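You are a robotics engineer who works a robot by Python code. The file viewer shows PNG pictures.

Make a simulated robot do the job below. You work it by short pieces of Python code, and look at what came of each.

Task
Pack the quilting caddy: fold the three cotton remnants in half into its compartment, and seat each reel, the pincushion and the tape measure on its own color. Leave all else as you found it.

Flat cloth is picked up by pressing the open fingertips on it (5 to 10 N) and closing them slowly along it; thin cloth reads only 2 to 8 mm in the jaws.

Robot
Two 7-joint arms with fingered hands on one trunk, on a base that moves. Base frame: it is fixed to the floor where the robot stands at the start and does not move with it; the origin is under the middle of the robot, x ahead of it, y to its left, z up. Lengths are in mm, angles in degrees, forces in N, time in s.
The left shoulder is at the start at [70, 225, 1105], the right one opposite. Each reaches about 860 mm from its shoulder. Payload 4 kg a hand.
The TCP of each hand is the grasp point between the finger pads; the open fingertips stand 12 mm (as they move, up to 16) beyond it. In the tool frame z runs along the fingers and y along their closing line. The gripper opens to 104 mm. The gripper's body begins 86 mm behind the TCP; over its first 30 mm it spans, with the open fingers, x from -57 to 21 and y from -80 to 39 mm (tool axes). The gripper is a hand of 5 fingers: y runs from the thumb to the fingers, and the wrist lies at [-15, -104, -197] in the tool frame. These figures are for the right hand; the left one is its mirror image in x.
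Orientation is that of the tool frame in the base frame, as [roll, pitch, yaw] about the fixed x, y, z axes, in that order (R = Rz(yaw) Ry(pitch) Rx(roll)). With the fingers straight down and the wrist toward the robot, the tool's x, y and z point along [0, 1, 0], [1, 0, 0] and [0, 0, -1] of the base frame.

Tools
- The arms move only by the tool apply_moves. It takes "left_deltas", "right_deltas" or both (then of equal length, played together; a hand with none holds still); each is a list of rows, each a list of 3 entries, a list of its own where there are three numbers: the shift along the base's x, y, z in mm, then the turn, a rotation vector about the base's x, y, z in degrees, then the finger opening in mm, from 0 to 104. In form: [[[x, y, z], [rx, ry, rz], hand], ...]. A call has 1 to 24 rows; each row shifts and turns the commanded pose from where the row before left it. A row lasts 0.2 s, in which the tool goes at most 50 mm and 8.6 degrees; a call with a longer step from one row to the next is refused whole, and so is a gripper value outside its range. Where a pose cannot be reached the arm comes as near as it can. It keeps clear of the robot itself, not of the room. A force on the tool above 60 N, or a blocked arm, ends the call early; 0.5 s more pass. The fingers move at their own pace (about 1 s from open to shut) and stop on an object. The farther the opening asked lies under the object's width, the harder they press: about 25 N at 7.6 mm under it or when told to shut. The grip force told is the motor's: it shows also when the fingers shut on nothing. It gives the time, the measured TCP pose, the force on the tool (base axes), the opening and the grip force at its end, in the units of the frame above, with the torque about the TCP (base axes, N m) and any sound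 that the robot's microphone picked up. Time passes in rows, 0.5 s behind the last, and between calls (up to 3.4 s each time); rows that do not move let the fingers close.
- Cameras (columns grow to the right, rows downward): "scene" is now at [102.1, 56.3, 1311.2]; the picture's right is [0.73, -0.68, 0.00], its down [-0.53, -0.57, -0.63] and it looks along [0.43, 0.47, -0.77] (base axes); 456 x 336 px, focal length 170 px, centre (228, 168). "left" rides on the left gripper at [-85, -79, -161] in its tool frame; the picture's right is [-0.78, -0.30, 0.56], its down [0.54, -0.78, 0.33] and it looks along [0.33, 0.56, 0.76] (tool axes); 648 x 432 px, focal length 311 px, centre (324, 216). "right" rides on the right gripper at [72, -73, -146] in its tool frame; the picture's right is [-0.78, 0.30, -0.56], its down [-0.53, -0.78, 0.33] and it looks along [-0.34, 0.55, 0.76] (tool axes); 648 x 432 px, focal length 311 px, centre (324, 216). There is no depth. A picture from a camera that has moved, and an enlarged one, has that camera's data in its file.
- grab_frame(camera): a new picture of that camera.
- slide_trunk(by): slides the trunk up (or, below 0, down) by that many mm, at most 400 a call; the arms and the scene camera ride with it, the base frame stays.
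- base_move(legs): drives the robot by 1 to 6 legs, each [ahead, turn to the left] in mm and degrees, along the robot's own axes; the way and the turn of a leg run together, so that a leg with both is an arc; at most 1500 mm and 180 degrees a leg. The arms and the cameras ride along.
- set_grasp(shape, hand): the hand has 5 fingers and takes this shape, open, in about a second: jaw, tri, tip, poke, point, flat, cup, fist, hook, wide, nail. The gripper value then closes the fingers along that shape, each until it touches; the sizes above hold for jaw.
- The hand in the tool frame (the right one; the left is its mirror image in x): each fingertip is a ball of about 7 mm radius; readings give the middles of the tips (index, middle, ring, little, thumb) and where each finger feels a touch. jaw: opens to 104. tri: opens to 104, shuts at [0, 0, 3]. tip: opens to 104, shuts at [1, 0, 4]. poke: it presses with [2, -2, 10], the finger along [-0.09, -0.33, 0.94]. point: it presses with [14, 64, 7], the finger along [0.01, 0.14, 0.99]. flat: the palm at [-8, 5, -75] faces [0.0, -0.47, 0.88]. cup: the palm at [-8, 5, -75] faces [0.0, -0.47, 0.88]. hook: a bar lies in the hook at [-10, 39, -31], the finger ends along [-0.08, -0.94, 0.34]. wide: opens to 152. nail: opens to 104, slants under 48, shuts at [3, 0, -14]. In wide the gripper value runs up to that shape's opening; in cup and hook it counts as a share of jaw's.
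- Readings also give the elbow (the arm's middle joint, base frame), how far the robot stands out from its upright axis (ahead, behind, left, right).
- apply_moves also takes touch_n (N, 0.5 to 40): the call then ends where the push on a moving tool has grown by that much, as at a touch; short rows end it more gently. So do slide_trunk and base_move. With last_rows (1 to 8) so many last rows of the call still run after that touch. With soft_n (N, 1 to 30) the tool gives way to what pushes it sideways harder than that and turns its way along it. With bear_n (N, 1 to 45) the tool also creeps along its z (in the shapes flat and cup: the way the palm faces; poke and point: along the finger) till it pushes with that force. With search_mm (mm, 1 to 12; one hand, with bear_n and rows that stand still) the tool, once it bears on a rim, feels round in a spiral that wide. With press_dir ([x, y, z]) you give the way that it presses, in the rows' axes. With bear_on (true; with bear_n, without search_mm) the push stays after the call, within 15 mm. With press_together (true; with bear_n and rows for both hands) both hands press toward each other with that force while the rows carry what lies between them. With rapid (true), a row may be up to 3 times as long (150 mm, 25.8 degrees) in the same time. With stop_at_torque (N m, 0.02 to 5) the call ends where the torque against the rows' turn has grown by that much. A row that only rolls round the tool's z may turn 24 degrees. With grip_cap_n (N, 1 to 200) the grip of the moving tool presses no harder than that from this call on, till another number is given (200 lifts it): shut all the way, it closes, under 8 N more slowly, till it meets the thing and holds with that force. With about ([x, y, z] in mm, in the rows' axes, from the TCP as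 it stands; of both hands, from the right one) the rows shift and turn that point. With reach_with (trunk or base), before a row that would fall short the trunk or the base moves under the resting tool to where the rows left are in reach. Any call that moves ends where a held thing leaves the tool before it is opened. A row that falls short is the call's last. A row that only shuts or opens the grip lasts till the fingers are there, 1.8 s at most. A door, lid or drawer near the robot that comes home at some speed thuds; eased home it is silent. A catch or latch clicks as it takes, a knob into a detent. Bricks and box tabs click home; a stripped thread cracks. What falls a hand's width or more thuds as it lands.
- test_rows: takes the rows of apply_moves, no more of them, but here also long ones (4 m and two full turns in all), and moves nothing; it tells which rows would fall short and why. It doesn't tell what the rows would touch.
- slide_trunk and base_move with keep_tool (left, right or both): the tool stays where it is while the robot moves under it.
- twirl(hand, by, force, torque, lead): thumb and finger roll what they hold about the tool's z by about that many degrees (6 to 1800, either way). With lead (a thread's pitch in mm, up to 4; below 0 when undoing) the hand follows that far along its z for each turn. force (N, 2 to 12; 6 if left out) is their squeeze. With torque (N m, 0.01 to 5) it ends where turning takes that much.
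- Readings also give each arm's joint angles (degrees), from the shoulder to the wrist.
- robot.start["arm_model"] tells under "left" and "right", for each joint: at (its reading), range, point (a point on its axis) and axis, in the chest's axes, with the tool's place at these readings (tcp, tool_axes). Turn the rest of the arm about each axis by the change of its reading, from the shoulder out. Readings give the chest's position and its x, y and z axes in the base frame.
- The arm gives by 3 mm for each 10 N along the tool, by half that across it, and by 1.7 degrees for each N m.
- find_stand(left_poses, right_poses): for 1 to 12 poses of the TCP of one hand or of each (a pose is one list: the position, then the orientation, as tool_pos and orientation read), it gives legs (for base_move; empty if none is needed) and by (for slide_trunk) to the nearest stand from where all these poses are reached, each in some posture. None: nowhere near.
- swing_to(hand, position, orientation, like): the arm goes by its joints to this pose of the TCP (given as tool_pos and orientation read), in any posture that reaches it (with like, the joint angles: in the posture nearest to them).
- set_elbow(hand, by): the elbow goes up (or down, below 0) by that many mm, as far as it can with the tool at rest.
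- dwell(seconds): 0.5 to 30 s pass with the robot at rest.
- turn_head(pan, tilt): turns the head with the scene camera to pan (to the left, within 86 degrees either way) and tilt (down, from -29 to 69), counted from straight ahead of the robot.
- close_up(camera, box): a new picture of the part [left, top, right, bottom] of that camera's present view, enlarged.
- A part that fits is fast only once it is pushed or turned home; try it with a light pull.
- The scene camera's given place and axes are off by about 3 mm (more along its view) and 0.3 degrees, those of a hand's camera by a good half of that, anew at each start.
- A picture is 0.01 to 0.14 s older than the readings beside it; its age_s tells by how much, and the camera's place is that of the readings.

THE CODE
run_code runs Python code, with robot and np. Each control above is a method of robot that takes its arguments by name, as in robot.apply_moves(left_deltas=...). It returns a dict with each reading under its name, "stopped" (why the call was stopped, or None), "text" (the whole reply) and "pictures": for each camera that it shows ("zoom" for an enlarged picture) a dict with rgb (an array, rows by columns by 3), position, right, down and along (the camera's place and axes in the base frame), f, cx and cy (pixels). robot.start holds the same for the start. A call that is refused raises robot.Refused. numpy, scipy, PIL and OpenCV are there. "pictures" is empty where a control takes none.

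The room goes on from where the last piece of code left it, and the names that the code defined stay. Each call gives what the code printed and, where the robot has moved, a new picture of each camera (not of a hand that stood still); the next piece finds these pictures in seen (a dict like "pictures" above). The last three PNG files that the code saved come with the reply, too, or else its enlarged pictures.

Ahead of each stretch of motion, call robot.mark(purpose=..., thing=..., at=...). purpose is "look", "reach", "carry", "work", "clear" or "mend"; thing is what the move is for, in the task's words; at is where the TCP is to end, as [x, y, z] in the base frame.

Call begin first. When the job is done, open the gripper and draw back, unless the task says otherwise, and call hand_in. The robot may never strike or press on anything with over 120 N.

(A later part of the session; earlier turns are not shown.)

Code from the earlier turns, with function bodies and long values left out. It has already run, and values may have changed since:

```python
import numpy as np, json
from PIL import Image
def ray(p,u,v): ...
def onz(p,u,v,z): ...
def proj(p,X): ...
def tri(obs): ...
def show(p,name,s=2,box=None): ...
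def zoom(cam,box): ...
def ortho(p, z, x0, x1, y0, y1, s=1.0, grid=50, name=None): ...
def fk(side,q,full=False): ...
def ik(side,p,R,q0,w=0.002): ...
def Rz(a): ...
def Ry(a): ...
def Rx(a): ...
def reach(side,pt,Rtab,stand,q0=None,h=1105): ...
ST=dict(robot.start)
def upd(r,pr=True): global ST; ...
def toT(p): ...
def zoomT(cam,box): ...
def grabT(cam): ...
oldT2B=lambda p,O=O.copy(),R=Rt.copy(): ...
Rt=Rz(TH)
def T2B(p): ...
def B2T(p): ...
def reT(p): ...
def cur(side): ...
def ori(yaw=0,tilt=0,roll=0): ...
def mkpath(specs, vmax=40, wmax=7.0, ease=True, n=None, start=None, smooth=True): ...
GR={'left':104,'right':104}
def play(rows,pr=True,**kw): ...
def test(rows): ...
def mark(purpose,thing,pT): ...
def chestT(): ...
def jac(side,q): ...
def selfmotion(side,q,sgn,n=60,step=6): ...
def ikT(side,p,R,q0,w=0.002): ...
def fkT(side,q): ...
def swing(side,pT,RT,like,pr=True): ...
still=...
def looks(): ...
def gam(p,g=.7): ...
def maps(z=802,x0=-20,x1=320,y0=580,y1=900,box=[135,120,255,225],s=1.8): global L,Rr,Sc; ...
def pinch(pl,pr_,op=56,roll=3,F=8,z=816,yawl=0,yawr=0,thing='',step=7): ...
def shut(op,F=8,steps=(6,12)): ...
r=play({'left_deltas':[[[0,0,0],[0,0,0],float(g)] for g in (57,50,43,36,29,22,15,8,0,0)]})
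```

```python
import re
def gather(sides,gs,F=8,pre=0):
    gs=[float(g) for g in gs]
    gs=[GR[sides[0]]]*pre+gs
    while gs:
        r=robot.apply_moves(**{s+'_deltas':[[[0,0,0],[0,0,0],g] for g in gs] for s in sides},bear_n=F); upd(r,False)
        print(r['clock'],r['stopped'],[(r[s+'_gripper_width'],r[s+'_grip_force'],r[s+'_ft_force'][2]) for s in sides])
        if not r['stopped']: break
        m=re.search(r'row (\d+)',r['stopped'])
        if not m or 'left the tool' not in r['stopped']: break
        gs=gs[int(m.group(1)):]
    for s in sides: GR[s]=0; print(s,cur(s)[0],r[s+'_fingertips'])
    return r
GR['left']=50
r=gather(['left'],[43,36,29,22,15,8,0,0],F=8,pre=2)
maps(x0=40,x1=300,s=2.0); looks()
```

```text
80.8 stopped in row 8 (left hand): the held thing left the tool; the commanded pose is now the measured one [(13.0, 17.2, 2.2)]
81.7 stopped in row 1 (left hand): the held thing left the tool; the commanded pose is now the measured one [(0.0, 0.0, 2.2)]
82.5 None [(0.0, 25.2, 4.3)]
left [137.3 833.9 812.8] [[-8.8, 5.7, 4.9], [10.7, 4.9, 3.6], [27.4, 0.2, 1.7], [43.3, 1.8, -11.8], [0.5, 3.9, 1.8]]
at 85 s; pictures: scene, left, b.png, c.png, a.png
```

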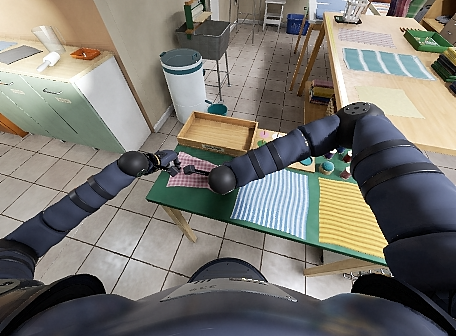

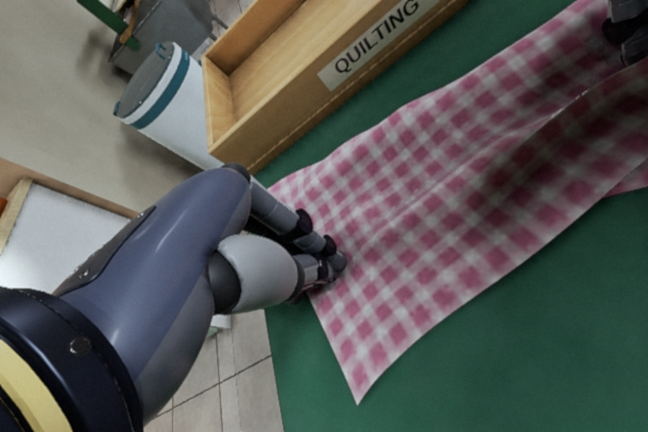

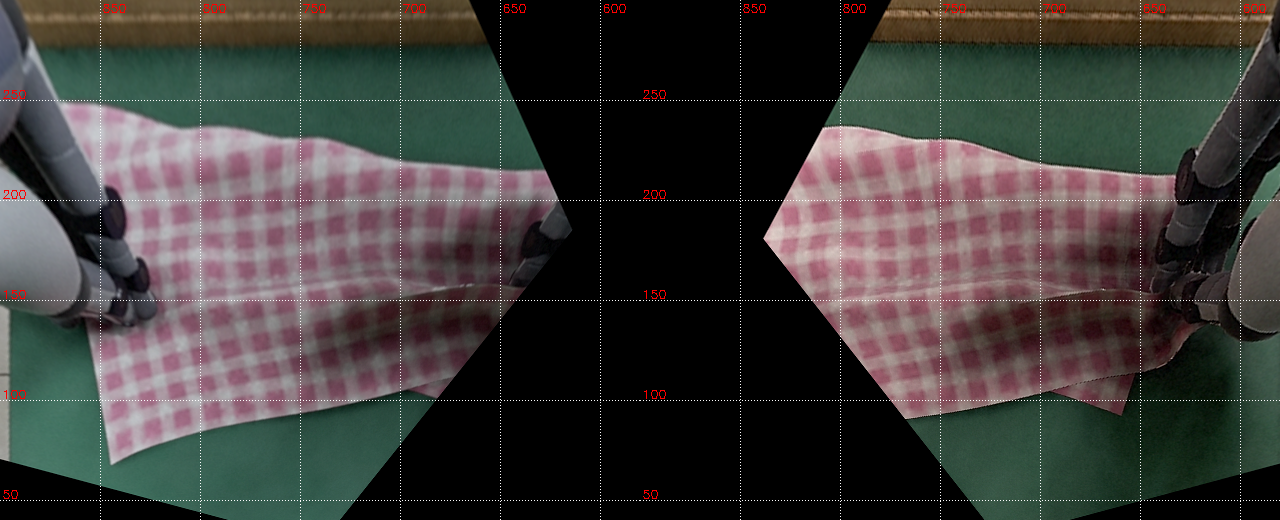

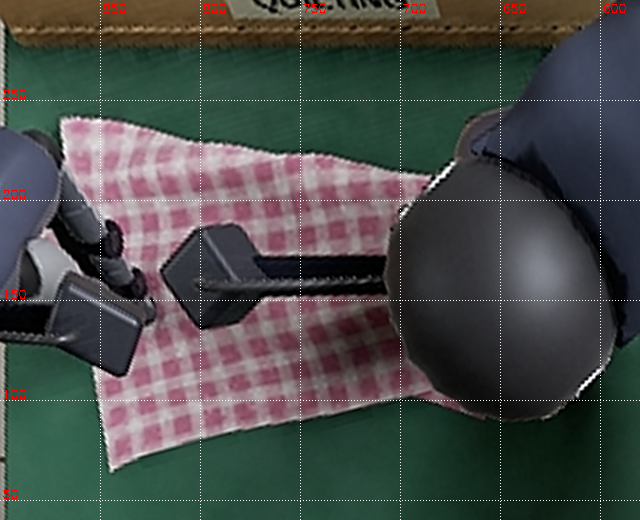

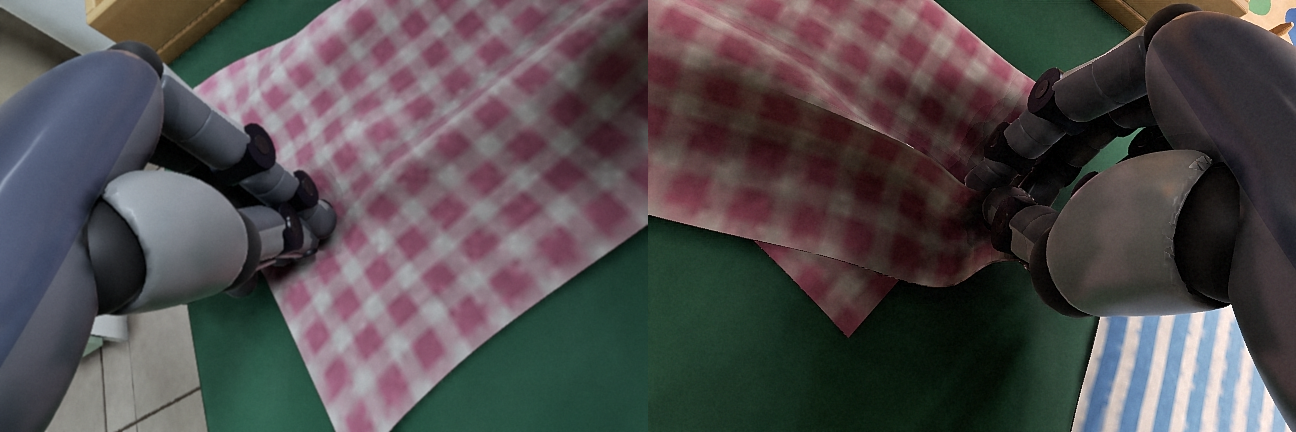

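```python
mark('mend','pink cotton remnant',(127,832,813))
r=play(mkpath({'left':[((135,834,826),ori(2,1,-3),0),((127,832,826),ori(3,1,-4),70),((127,832,824),None,70),((127,832,816),None,70)]},n=6,ease=False),pr=False)
r=play({'left_deltas':still(4,70)},bear_n=7)
mark('work','pink cotton remnant',(127,832,812))
frames=[]
def snap(r,s='left'):
    p=r['pictures'][s] if s in r['pictures'] else robot.grab_frame(camera=s)['pictures'][s]
    im=p['rgb'][190:420,220:500] if s=='left' else p['rgb'][190:420,150:430]
    frames.append(gam(im,.8))
snap(r)
for g in (63,56,49,42,35,28,21,14,7,0,0):
    r=robot.apply_moves(left_deltas=[[[0,0,0],[0,0,0],g]],bear_n=7); upd(r,False); snap(r)
    print(g,r['clock'],bool(r['stopped']),r['left_gripper_width'],r['left_grip_force'],r['left_ft_force'],cur('left')[0],[t[1:] for t in r['left_fingertips']])
GR['left']=0
def montage(fr,name,n=4):
    fr=fr+[np.zeros_like(fr[0])]*((-len(fr))%n)
    Image.fromarray(np.vstack([np.hstack(fr[i:i+n]) for i in range(0,len(fr),n)])).save(name)
montage(frames,'a.png')
```

```text
>> left joints allow a turn about the tool's z of: [210.0, -60.0]
t 89.0 stop None base [-79.7, 610.9, 27.4] chest z 1174.9
  left T [125.7 831.1 812.7] ori [179.2, 3.9, 104.9] F [-3.0, -0.4, 6.9] w 62.6 g 1.4 elbT [-256.2  996.6  971. ] q [21.0, 49.2, -37.7, 118.0, 33.4, -65.6, 37.1]
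  right T [139.3 631.6 814. ] ori [-179.9, -2.8, 102.2] F [-0.8, 0.8, -1.1] w 9.4 g 25.1 elbT [ 160.   352.1 1136. ] q [84.6, 10.1, -115.8, 110.3, -138.0, 86.2, -51.4]
  >> left_mean force: [-2.67, -0.55, 6.66] | right_mean force: [-1.08, 0.59, -1.17] | left joints allow a turn about the tool's z of: [210.0, -70.0]
63 89.8 False 62.6 0.0 [-2.6, -0.4, 7.5] [126.2 831.2 812.7] [[39.1, 3.9], [38.6, 4.4], [38.0, -0.3], [39.6, -11.8], [-41.6, 2.4]]
56 91.0 True 53.3 0.0 [0.7, 0.1, 3.1] [128.1 831.5 813.2] [[36.3, 4.2], [37.0, 4.8], [34.7, 0.5], [37.6, -12.6], [-33.1, 3.1]]
49 96.6 False 55.4 0.0 [0.6, 0.3, 6.6] [127.9 832.  812.8] [[35.6, 4.2], [34.8, 4.6], [37.1, -0.1], [37.6, -12.6], [-35.1, 2.5]]
42 101.8 False 57.2 0.1 [2.0, -0.5, 7.9] [128.6 831.9 813.1] [[35.6, 4.2], [35.1, 3.0], [37.1, -0.1], [37.6, -12.6], [-36.5, 3.1]]
35 107.2 False 56.2 0.1 [0.5, 0.6, 7.6] [128.7 831.8 812.9] [[35.6, 4.2], [35.4, 4.2], [37.1, -0.1], [37.6, -12.6], [-36.5, 3.1]]
28 112.6 False 57.2 0.1 [0.5, -0.1, 7.7] [128.6 831.9 813.1] [[35.6, 4.2], [35.4, 4.2], [37.1, -0.1], [37.6, -12.6], [-35.8, 4.0]]
21 118.0 False 56.5 0.1 [0.3, 0.4, 6.2] [128.5 831.7 812.8] [[35.6, 4.2], [35.4, 4.2], [37.1, -0.1], [37.6, -12.6], [-36.1, 3.0]]
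14 123.3 False 55.8 0.0 [0.0, 0.0, 7.2] [128.4 831.8 812.8] [[35.6, 4.2], [35.4, 4.2], [37.1, -0.1], [37.6, -12.6], [-36.1, 3.0]]
7 128.8 False 57.2 0.1 [1.2, 1.9, 8.9] [128.1 832.  813. ] [[35.6, 4.2], [35.4, 4.2], [37.1, -0.1], [37.6, -12.6], [-36.1, 3.0]]
0 134.0 False 55.8 0.0 [1.6, 0.6, 6.2] [128.1 831.9 812.8] [[35.6, 4.2], [35.4, 4.2], [37.1, -0.1], [37.6, -12.6], [-36.1, 3.0]]
0 134.4 False 55.8 0.1 [1.6, 0.6, 6.0] [128.1 831.9 812.8] [[35.6, 4.2], [35.4, 4.2], [37.1, -0.1], [37.6, -12.6], [-36.1, 3.0]]
at 134 s; pictures: scene, left, a.png
```

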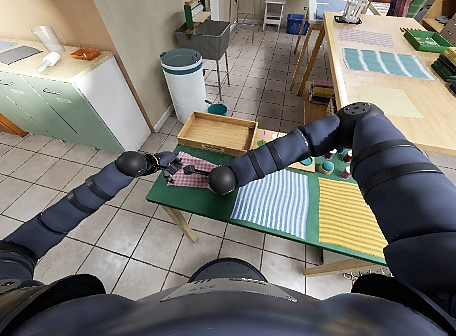

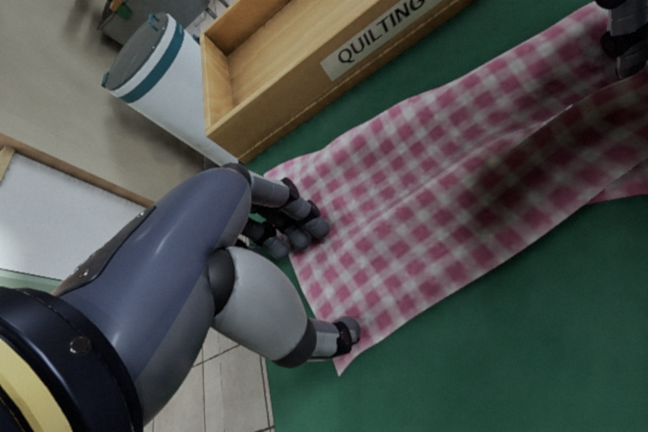

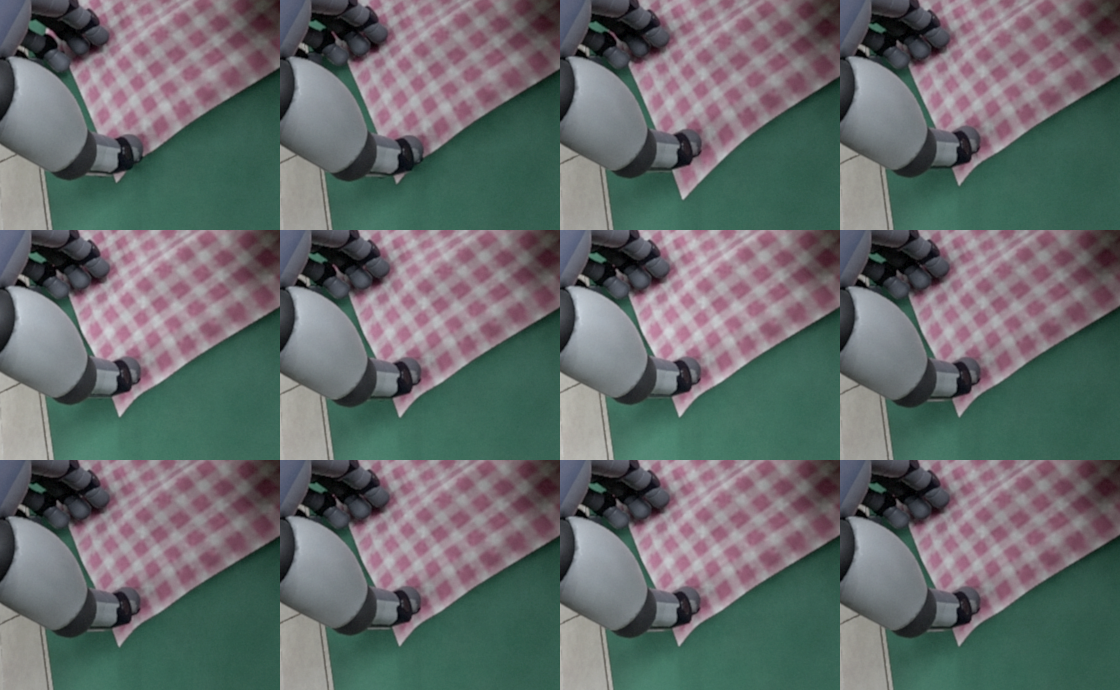

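```python
mark('mend','pink cotton remnant',(136,830,813))
GR['left']=56
r=play(mkpath({'left':[((129,832,826),None,56),((136,830,828),ori(3,0.5,-5),76),((136,830,826),None,76)]},n=5,ease=False),pr=False)
r=play({'left_deltas':[[[0,0,-5],[0,0,0],76]]*2},pr=True)
L=grabT('left'); ortho(L,802,40,300,700,900,2.5,50,'b.png')
```

```text
>> left joints allow a turn about the tool's z of: [210.0, -70.0]
t 136.6 stop None base [-79.7, 610.9, 27.4] chest z 1175.0
  left T [135.8 829.5 813.4] ori [179.3, 4.8, 104.9] F [0.4, -0.1, 0.7] w 76.3 g 0.0 elbT [-247.8  992.8  967. ] q [22.2, 47.7, -37.5, 116.2, 34.5, -65.7, 36.0]
  right T [139.8 631.8 813.9] ori [-179.9, -2.8, 102.2] F [-0.2, -0.1, -1.8] w 9.4 g 25.6 elbT [ 160.   352.1 1136. ] q [84.6, 10.2, -115.8, 110.3, -138.0, 86.2, -51.4]
  >> left joints allow a turn about the tool's z of: [200.0, -70.0]
at 137 s; pictures: scene, left, b.png
```

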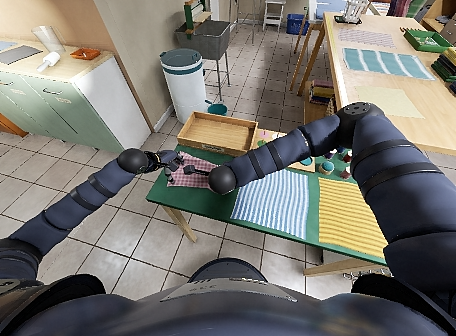

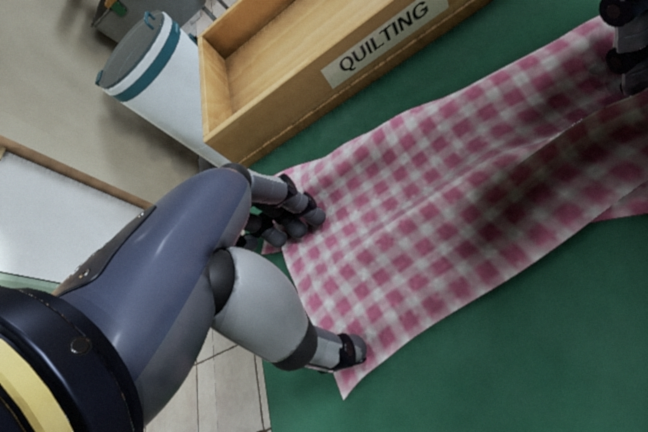

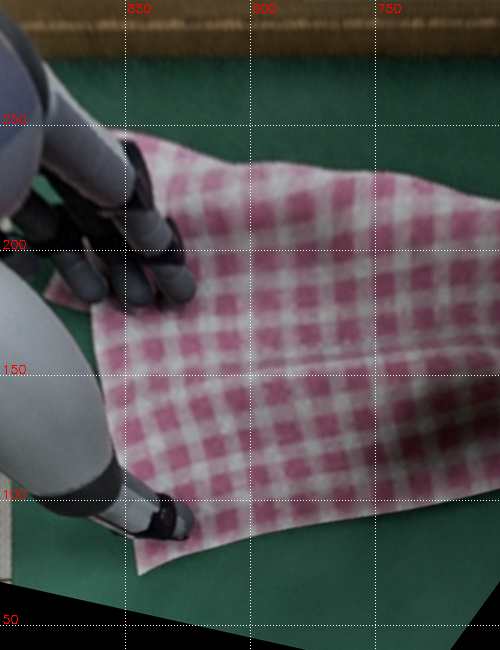

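```python
r=play({'left_deltas':still(4,76)},bear_n=8)
mark('work','pink cotton remnant',(136,830,812))
r=gather(['left'],[70,63,56,49,42,35,28,21,14,7,0,0,0],F=8)
maps(x0=40,x1=300,s=2.0); looks()
```

```text
t 137.9 stop None base [-79.7, 610.9, 27.4] chest z 1174.9
  left T [136.8 829.8 812.5] ori [178.9, 4.6, 104.9] F [-0.7, 1.2, 8.8] w 75.2 g 0.0 elbT [-248.   991.8  966. ] q [22.0, 47.6, -37.5, 115.9, 34.0, -65.2, 36.0]
  right T [139.2 631.6 814. ] ori [-179.9, -2.8, 102.3] F [-0.3, 0.2, -1.9] w 9.4 g 24.9 elbT [ 160.   352.1 1135. ] q [84.6, 10.2, -115.8, 110.3, -138.0, 86.2, -51.4]
  >> left_mean force: [-0.26, 0.88, 7.46] | right_mean force: [-0.22, 0.21, -2.03] | left joints allow a turn about the tool's z of: [200.0, -70.0]
143.0 None [(11.2, 25.0, 9.4)]
left [139.4 829.7 812.1] [[-5.5, 8.2, 3.0], [11.3, 16.3, 3.0], [28.0, 9.0, -0.7], [42.7, 11.2, -11.7], [-0.5, 4.6, -4.1]]
at 144 s; pictures: scene, left, b.png, c.png, a.png
```

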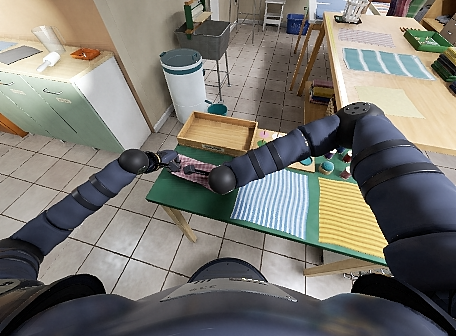

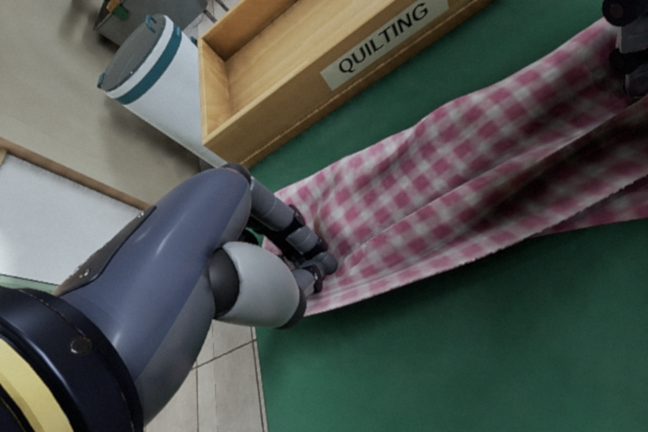

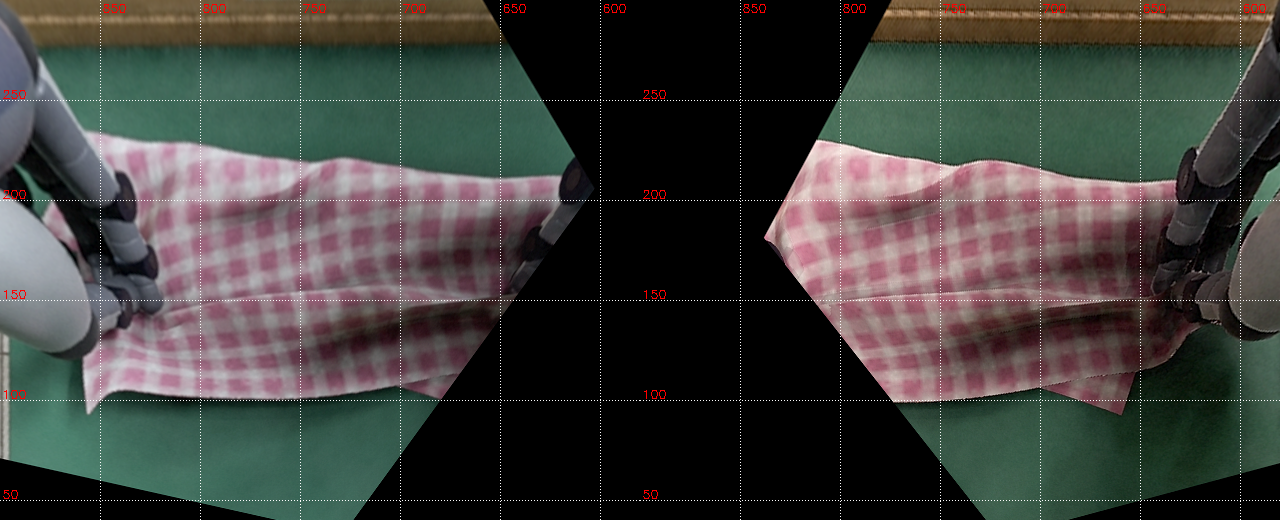

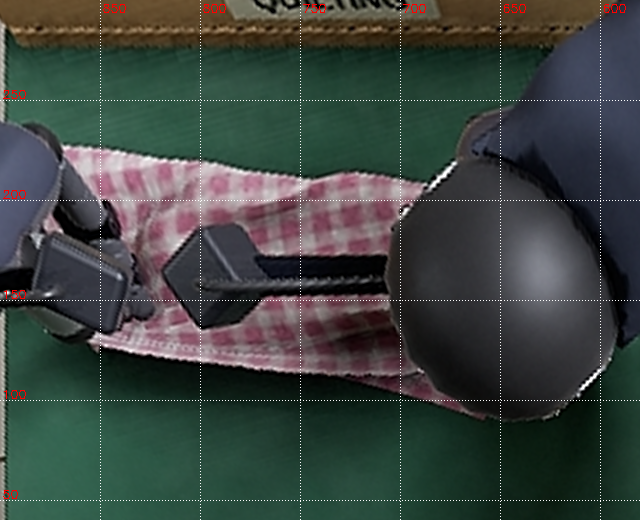

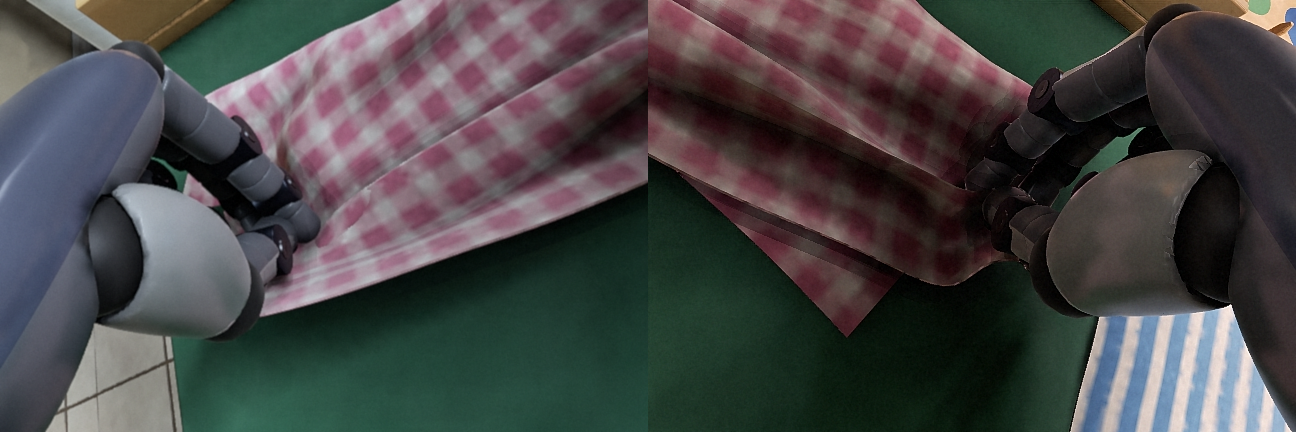

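```python
mark('carry','pink cotton remnant',(170,830,960))
r=play(mkpath({'left':[((140,830,850),None,0),((170,829,950),ori(0,4,-5),0)],'right':[((140,631,850),None,0),((170,631,950),ori(0,4,5),0)]},vmax=18))
show(zoom('scene',[135,110,255,215]),'b.png',2)
```

```text
t 145.0 stop stopped in row 2 (left hand): the held thing left the tool; the commanded pose is now the measured one base [-79.7, 610.9, 27.4] chest z 1174.9
  left T [138.1 829.4 813.1] ori [179.0, 4.7, 104.9] F [1.0, 2.3, 1.3] w 0.0 g 0.1 elbT [-248.   991.8  966. ] q [22.2, 47.4, -37.5, 116.0, 34.1, -65.5, 35.9]
  right T [140.1 631.6 816. ] ori [-179.9, -2.8, 102.3] F [-0.7, 1.4, -1.2] w 9.4 g 24.8 elbT [ 160.8  350.9 1137. ] q [84.9, 10.3, -115.7, 110.6, -137.8, 86.4, -51.4]
  >> left joints allow a turn about the tool's z of: [210.0, -70.0] | right joints allow a turn about the tool's z of: [300.0, -110.0] | stopped in row 2 (left hand): the held thing left the tool; the commanded pose is now the measured one
at 145 s; pictures: scene, left, b.png
```

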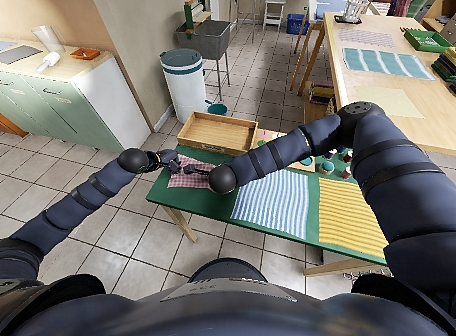

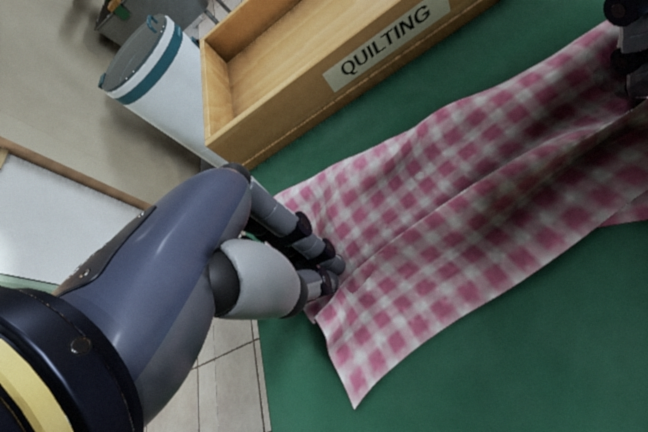

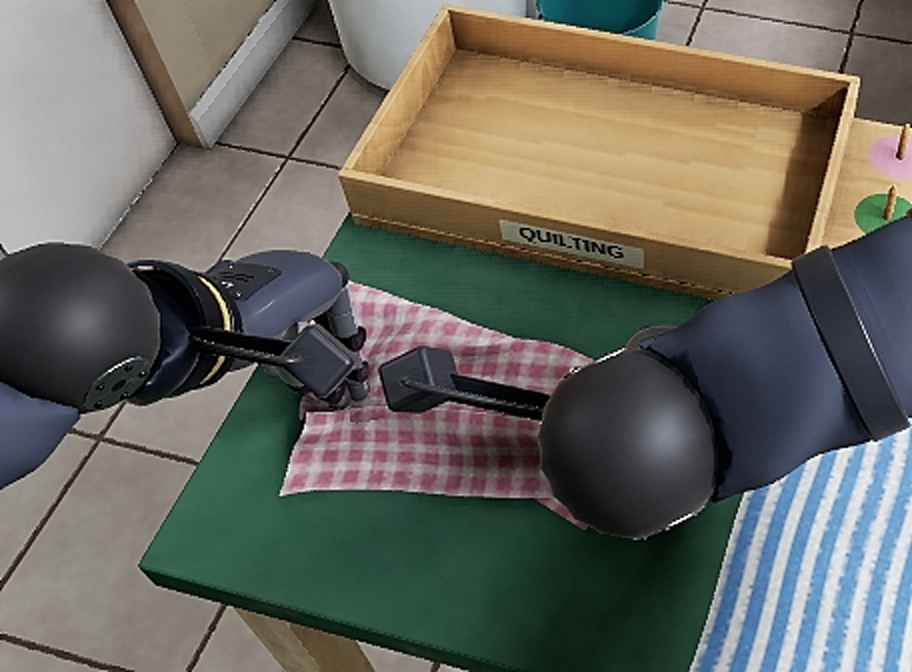

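```python
print(ST['left_fingertips'],ST['right_fingertips'])
maps(x0=40,x1=300,s=2.0)
show(gam(zoom('left',[240,180,500,420])),'a.png',1.8)
```

```text
[[-6.8, 6.3, 4.5], [11.3, 7.8, 4.4], [28.1, 0.5, -0.5], [43.4, 1.5, -11.3], [2.7, -3.4, 2.1]] [[8.4, 14.0, 4.2], [-9.5, 16.4, 1.5], [-27.5, 12.6, -0.5], [-43.3, 15.4, -12.4], [-0.5, 6.8, -1.4]]
at 145 s; pictures: b.png, c.png, a.png
```

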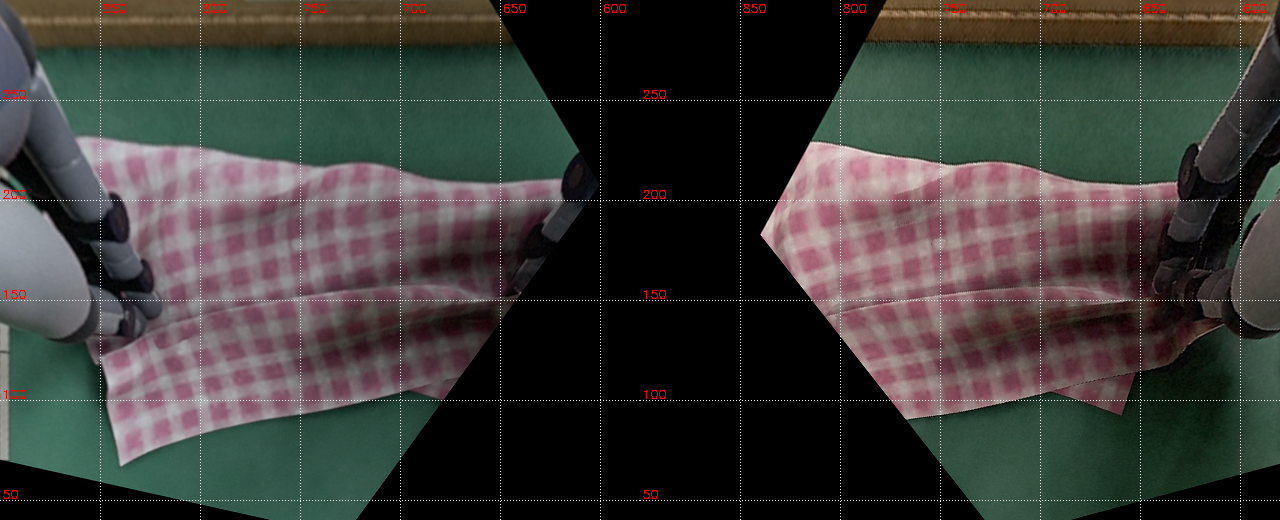

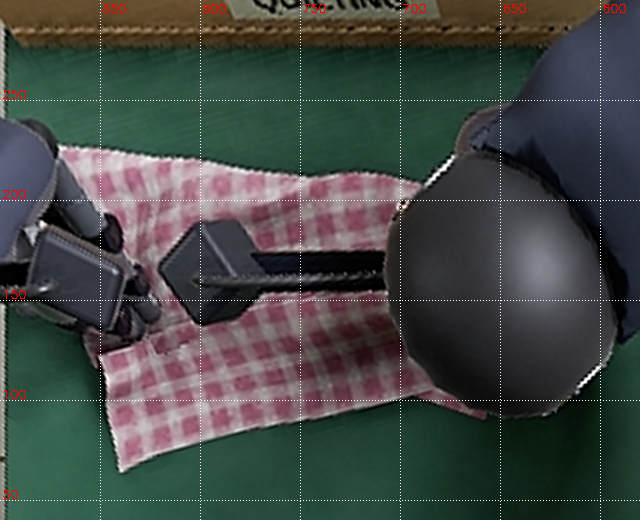

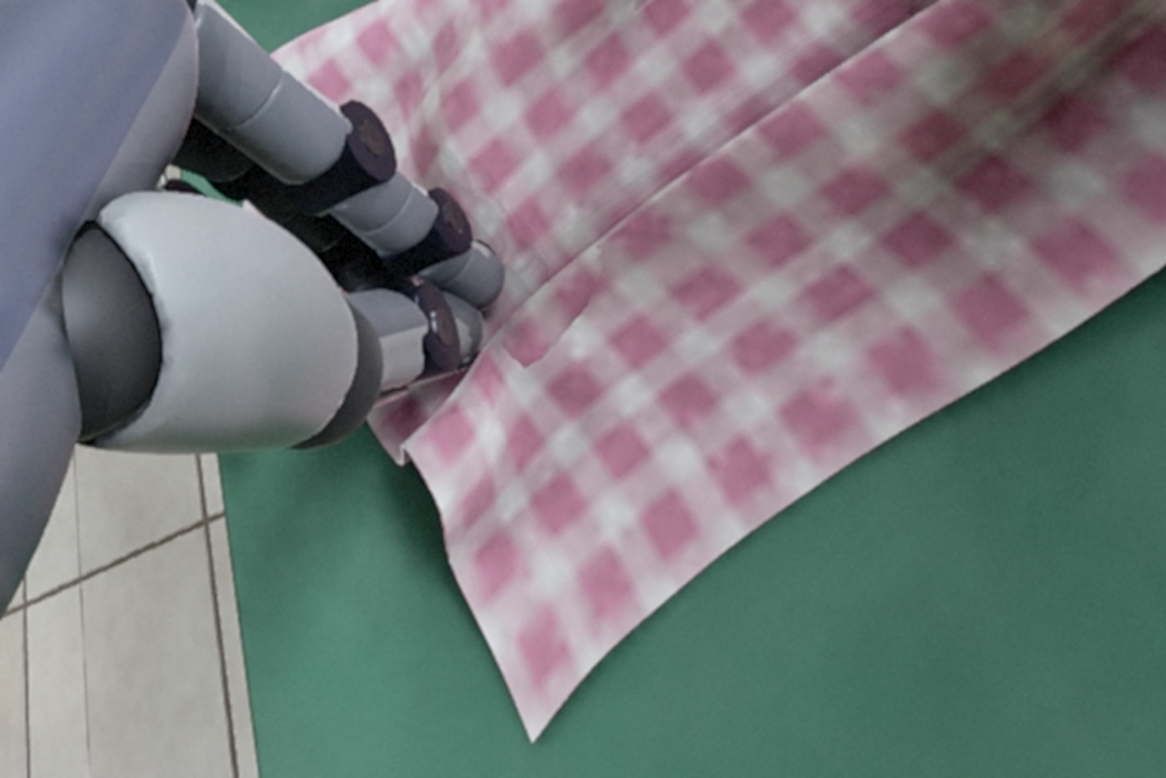

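```python
mark('mend','pink cotton remnant',(128,827,835))
GR['left']=0
r=play(mkpath({'left':[((138,829,832),None,0),((128,827,838),ori(5,0.5,-6),0)]},n=3,ease=False),pr=False)
r=upd(robot.set_grasp(shape='tip',hand='left')); GR['left']=r['left_gripper_width']
print(r['left_fingertips'])
maps(x0=40,x1=300,s=2.0)
show(zoom('scene',[135,125,215,185]),'a.png',2)
```

```text
>> left joints allow a turn about the tool's z of: [210.0, -60.0]
t 147.2 stop None base [-79.7, 610.9, 27.4] chest z 1174.9
  left T [127.3 826.8 836.7] ori [179.7, 6.2, 107.2] F [-0.4, -0.5, -1.8] w 92.5 g 0.0 elbT [-249.9  997.3  972. ] q [22.4, 48.8, -35.4, 120.1, 36.1, -69.6, 39.4]
  right T [140.  631.7 815.8] ori [-179.9, -2.7, 102.2] F [-0.8, 1.0, -1.3] w 9.4 g 25.4 elbT [ 160.8  350.9 1137. ] q [84.9, 10.3, -115.7, 110.6, -137.8, 86.4, -51.4]
[[-0.8, 55.2, 3.6], [9.4, -4.2, -44.1], [24.2, -6.6, -52.9], [36.1, -8.8, -57.7], [-0.3, -53.7, 3.2]]
at 150 s; pictures: scene, left, b.png, c.png, a.png
```

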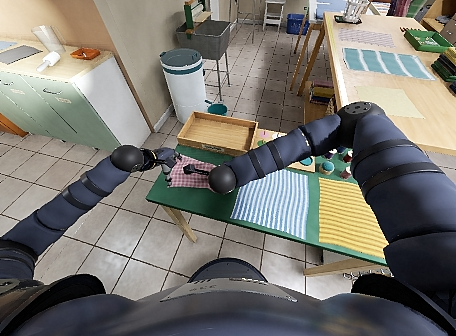

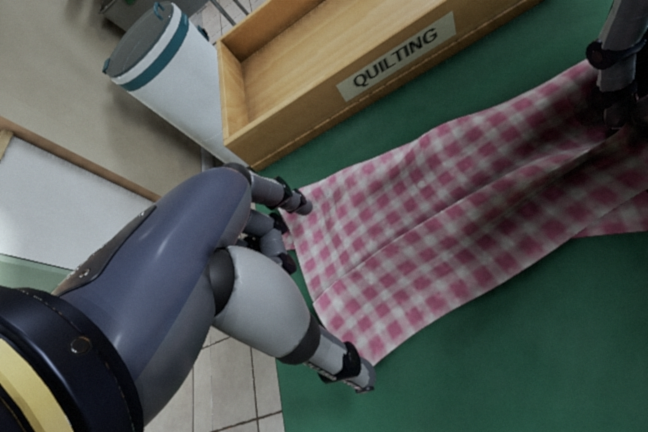

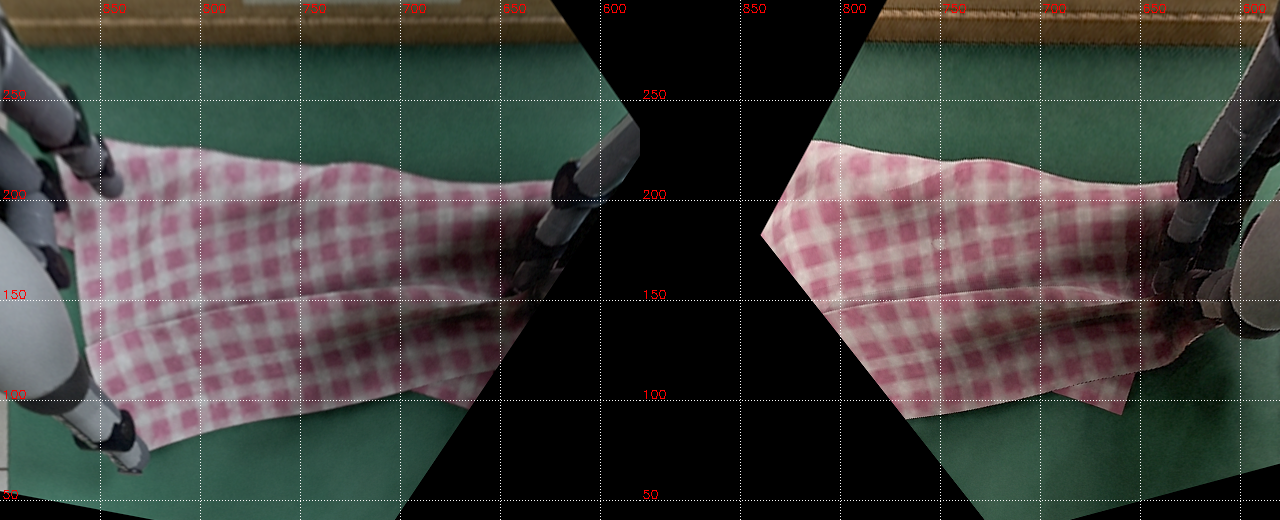

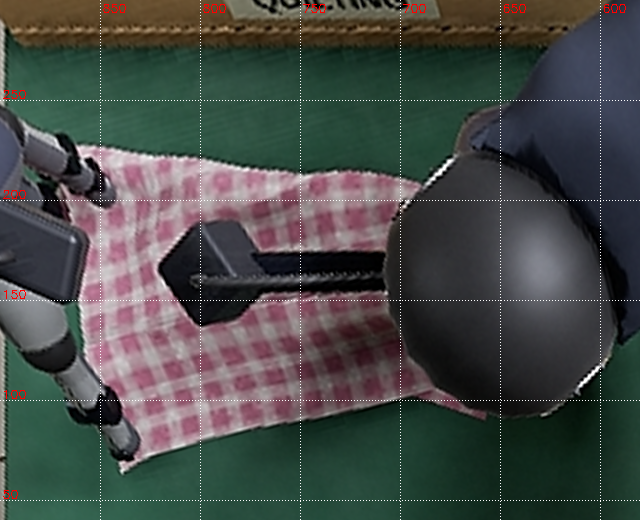

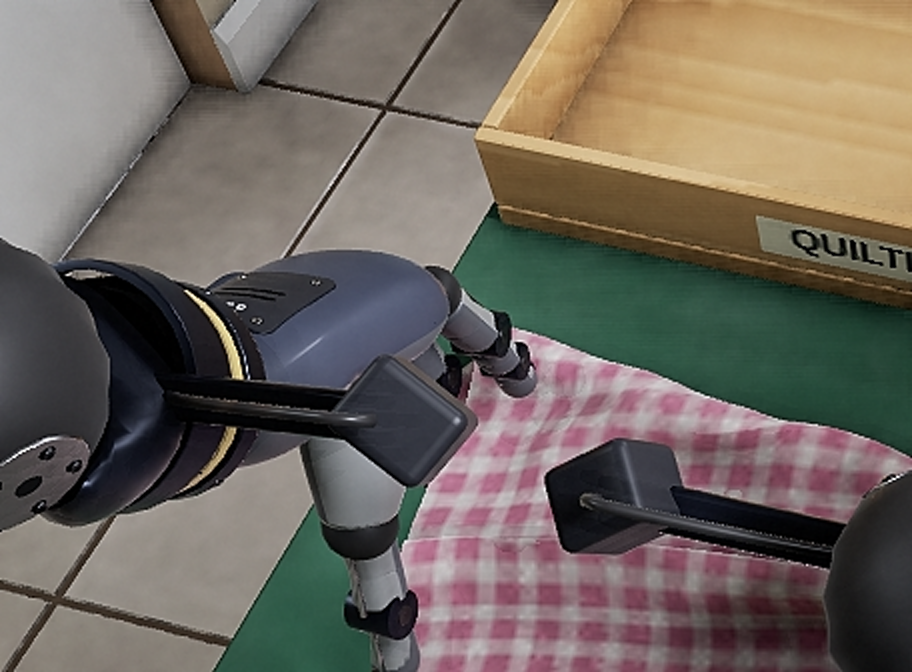

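```python
mark('mend','pink cotton remnant',(130,832,813))
GR['left']=100
r=play(mkpath({'left':[((130,832,828),ori(9,0.3,-7),70),((130,832,816),None,70)]},n=5,ease=False),pr=False)
r=play({'left_deltas':still(4,70)},bear_n=7)
print(r['left_fingertips'])
mark('work','pink cotton remnant',(130,832,812))
r=gather(['left'],[63,56,49,42,35,28,21,14,7,0,0,0],F=7)
maps(x0=40,x1=300,s=2.0)
show(gam(zoom('left',[240,180,500,420])),'a.png',1.5)
```

```text
>> left joints allow a turn about the tool's z of: [210.0, -60.0]
t 152.9 stop None base [-79.7, 610.9, 27.4] chest z 1174.9
  left T [130.1 831.7 812.1] ori [179.7, 6.8, 111.2] F [-0.9, -0.1, 7.5] w 69.8 g 0.1 elbT [-255.7  989.4  962. ] q [19.7, 47.2, -35.6, 117.5, 31.6, -67.5, 42.5]
  right T [139.6 631.5 815.8] ori [-179.9, -2.8, 102.2] F [-0.9, 0.6, -1.5] w 9.4 g 25.2 elbT [ 160.8  350.9 1137. ] q [84.8, 10.3, -115.7, 110.6, -137.8, 86.3, -51.4]
  >> left_mean force: [-0.92, -0.02, 4.63] | right_mean force: [-0.26, 0.67, -1.65] | left joints allow a turn about the tool's z of: [210.0, -60.0]
[[-0.8, 42.6, 4.2], [7.8, -3.8, -46.7], [24.8, -6.3, -55.1], [37.3, -8.2, -62.0], [-0.1, -44.4, 3.1]]
157.6 None [(6.1, 24.5, 8.2)]
left [131.  830.8 811.9] [[-3.3, 0.9, 0.6], [9.1, -3.6, -58.5], [25.2, -4.4, -66.5], [36.6, -5.6, -69.8], [-0.5, -12.9, 1.7]]
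at 158 s; pictures: scene, left, b.png, c.png, a.png
```

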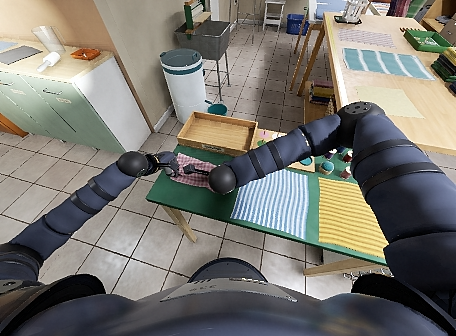

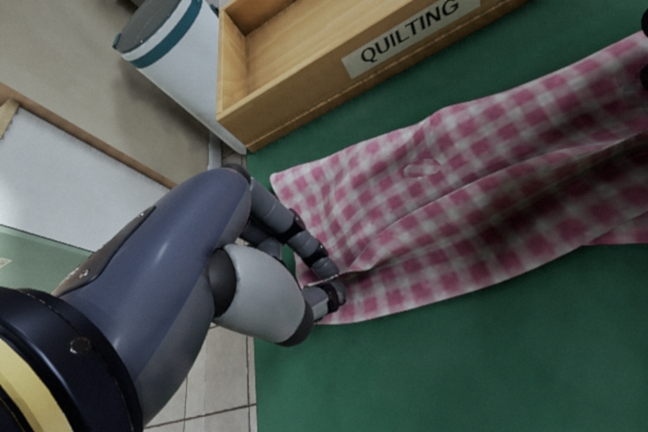

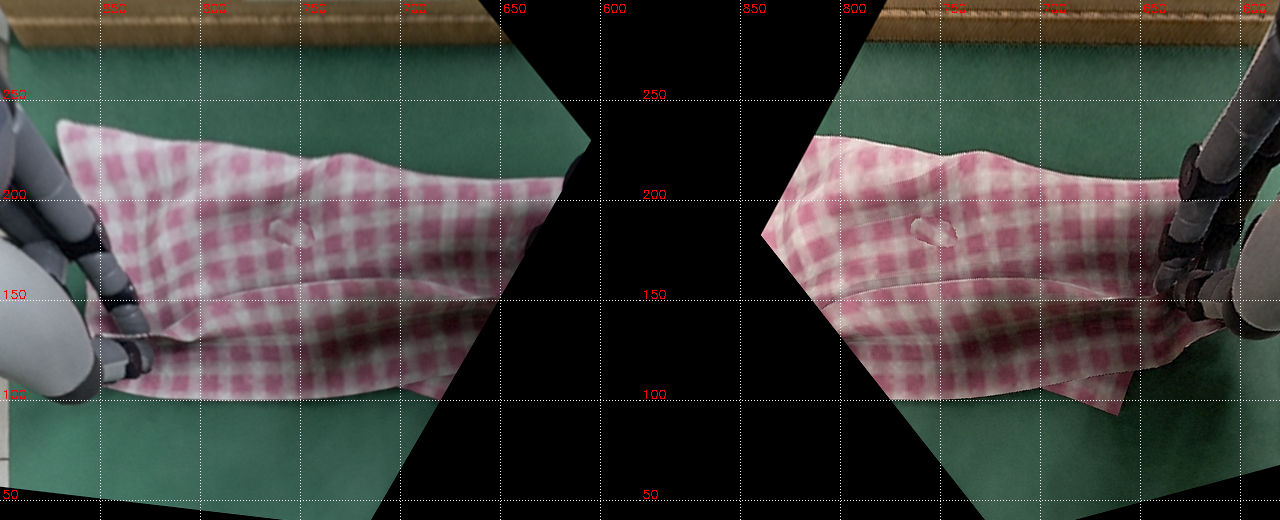

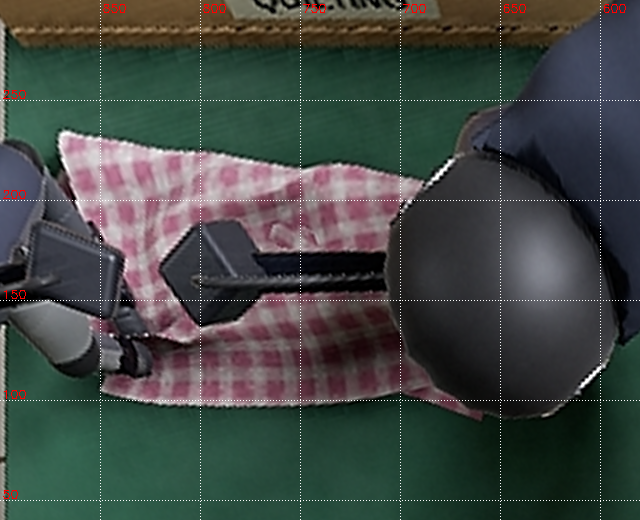

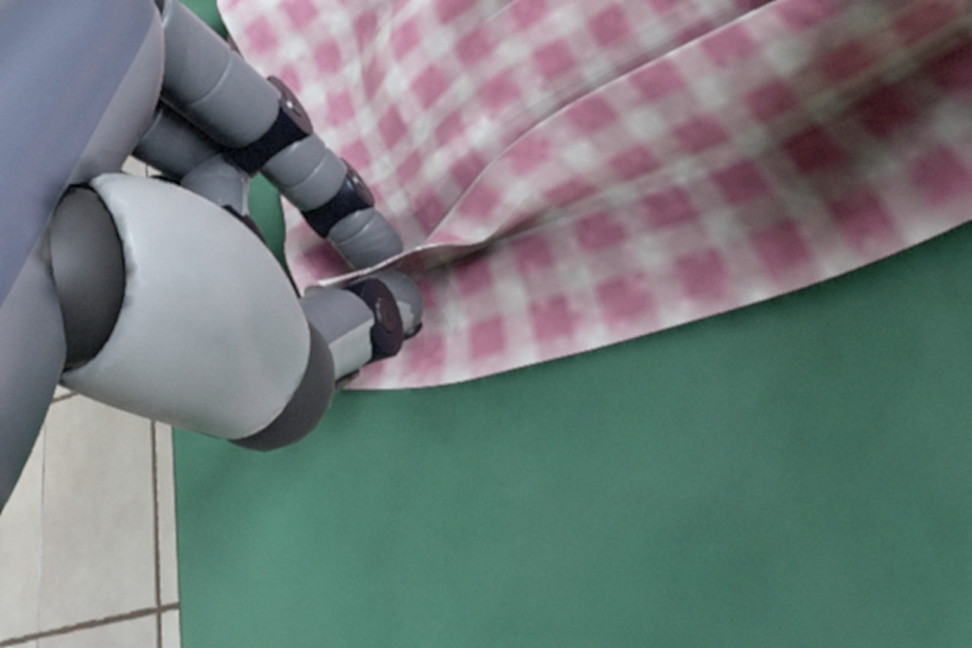

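```python
mark('carry','pink cotton remnant',(170,830,960))
r=play(mkpath({'left':[((131,830,850),None,0),((168,829,950),ori(0,4,-5),0)],'right':[((140,631,850),None,0),((168,631,950),ori(0,4,5),0)]},vmax=18))
show(zoom('scene',[135,110,255,215]),'b.png',2)
```

```text
t 160.1 stop None base [-79.7, 610.9, 27.4] chest z 1174.9
  left T [167.  829.  945.5] ori [176.3, 5.0, 101.8] F [0.0, -1.7, -2.1] w 0.0 g 24.5 elbT [-191.3 1003.1 1000. ] q [38.1, 46.2, -32.3, 119.4, 47.4, -80.1, 32.7]
  right T [168.2 631.6 949.8] ori [176.3, -4.7, 102.6] F [-0.2, 0.2, -3.2] w 9.4 g 25.3 elbT [ 162.7  321.9 1218. ] q [98.6, 15.7, -105.1, 117.3, -126.4, 91.0, -58.1]
  >> left joints allow a turn about the tool's z of: [200.0, -50.0] | right joints allow a turn about the tool's z of: [260.0, -80.0]
at 160 s; pictures: scene, right, left, b.png
```

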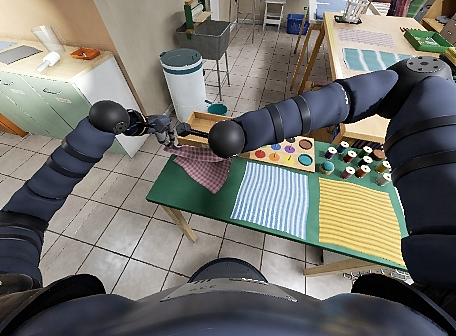

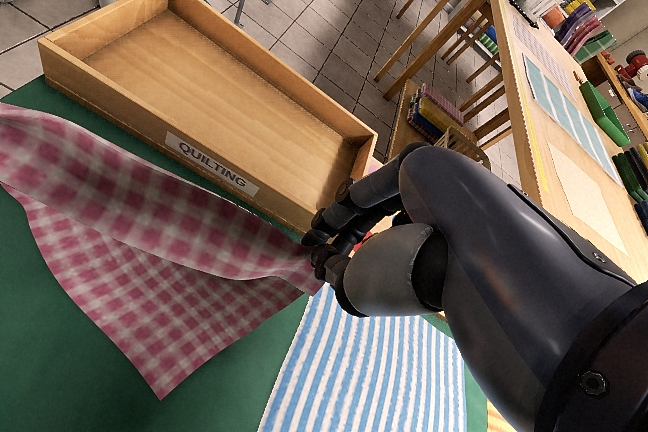

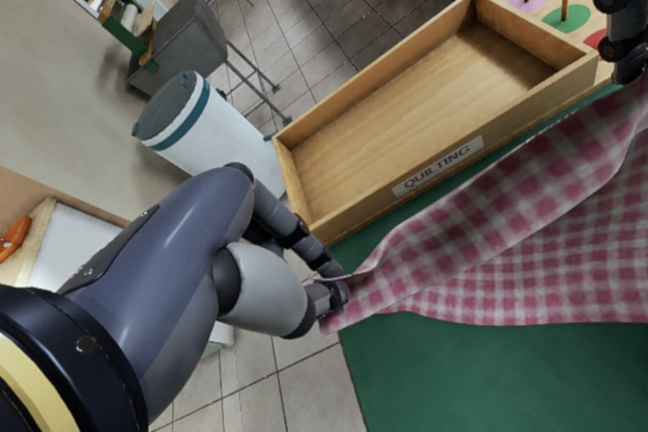

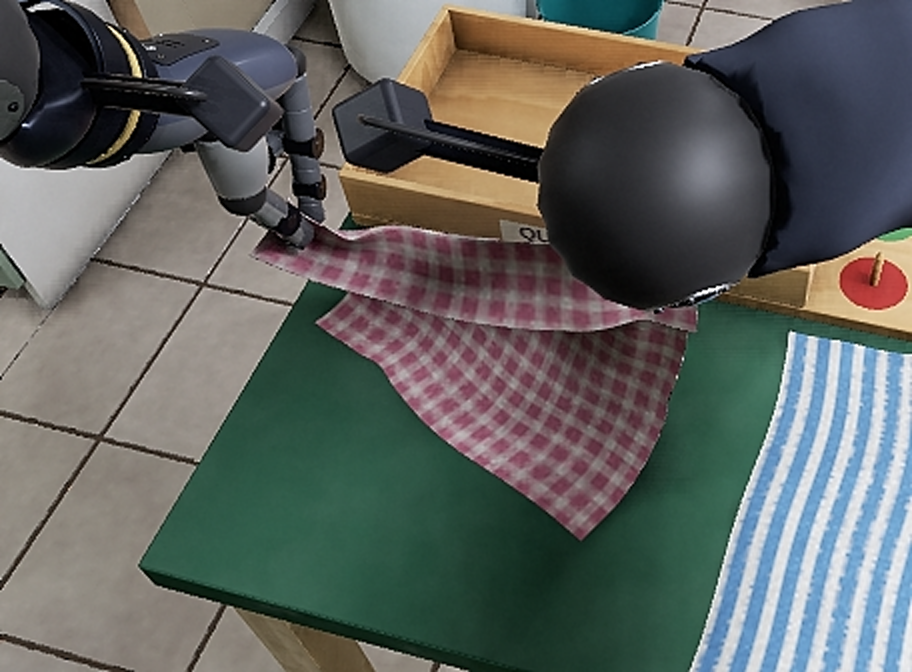

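```python
mark('carry','pink cotton remnant',(330,828,1065))
rows=mkpath({'left':[((195,829,1040),ori(0,6,-5),0),((260,828,1075),ori(0,8,-5),0),((330,828,1062),ori(0,10,-5),0)],'right':[((195,625,1040),ori(0,6,5),0),((260,622,1075),ori(0,8,5),0),((330,621,1062),ori(0,10,5),0)]},vmax=24)
t=test(rows); print(t)
if t.startswith('every'):
    r=play(rows)
    show(zoom('scene',[150,70,280,170]),'b.png',2)
```

```text
every row is in reach
left fingertips at the last pose, as now bent (base frame): [[462.0, 1058.0, 1059.0], [445.0, 1070.0, 1118.0], [439.0, 1086.0, 1124.0], [434.0, 1098.0, 1126.0], [449.0, 1057.0, 1057.0]]
right fingertips at the last pose, as now bent (base frame): [[516.0, 868.0, 1061.0], [523.0, 850.0, 1062.0], [523.0, 832.0, 1062.0], [526.0, 816.0, 1072.0], [511.0, 858.0, 1065.0]]
t 163.3 stop None base [-79.7, 610.9, 27.4] chest z 1174.9
  left T [ 330.   828.2 1062.1] ori [169.9, 5.1, 101.4] F [-1.0, -1.9, -0.7] w 0.0 g 25.5 elbT [ -51.4  945.2 1064. ] q [65.2, 26.8, -37.0, 85.9, 46.3, -79.9, 21.2]
  right T [ 330.3  620.5 1061.9] ori [169.7, -5.3, 103.2] F [-2.0, 1.4, -0.9] w 9.4 g 24.6 elbT [ 154.6  279.6 1258. ] q [106.0, 22.6, -100.1, 95.7, -123.3, 79.7, -85.3]
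  >> left joints allow a turn about the tool's z of: [90.0, -130.0] | right joints allow a turn about the tool's z of: [110.0, -60.0]
at 164 s; pictures: scene, right, left, b.png
```

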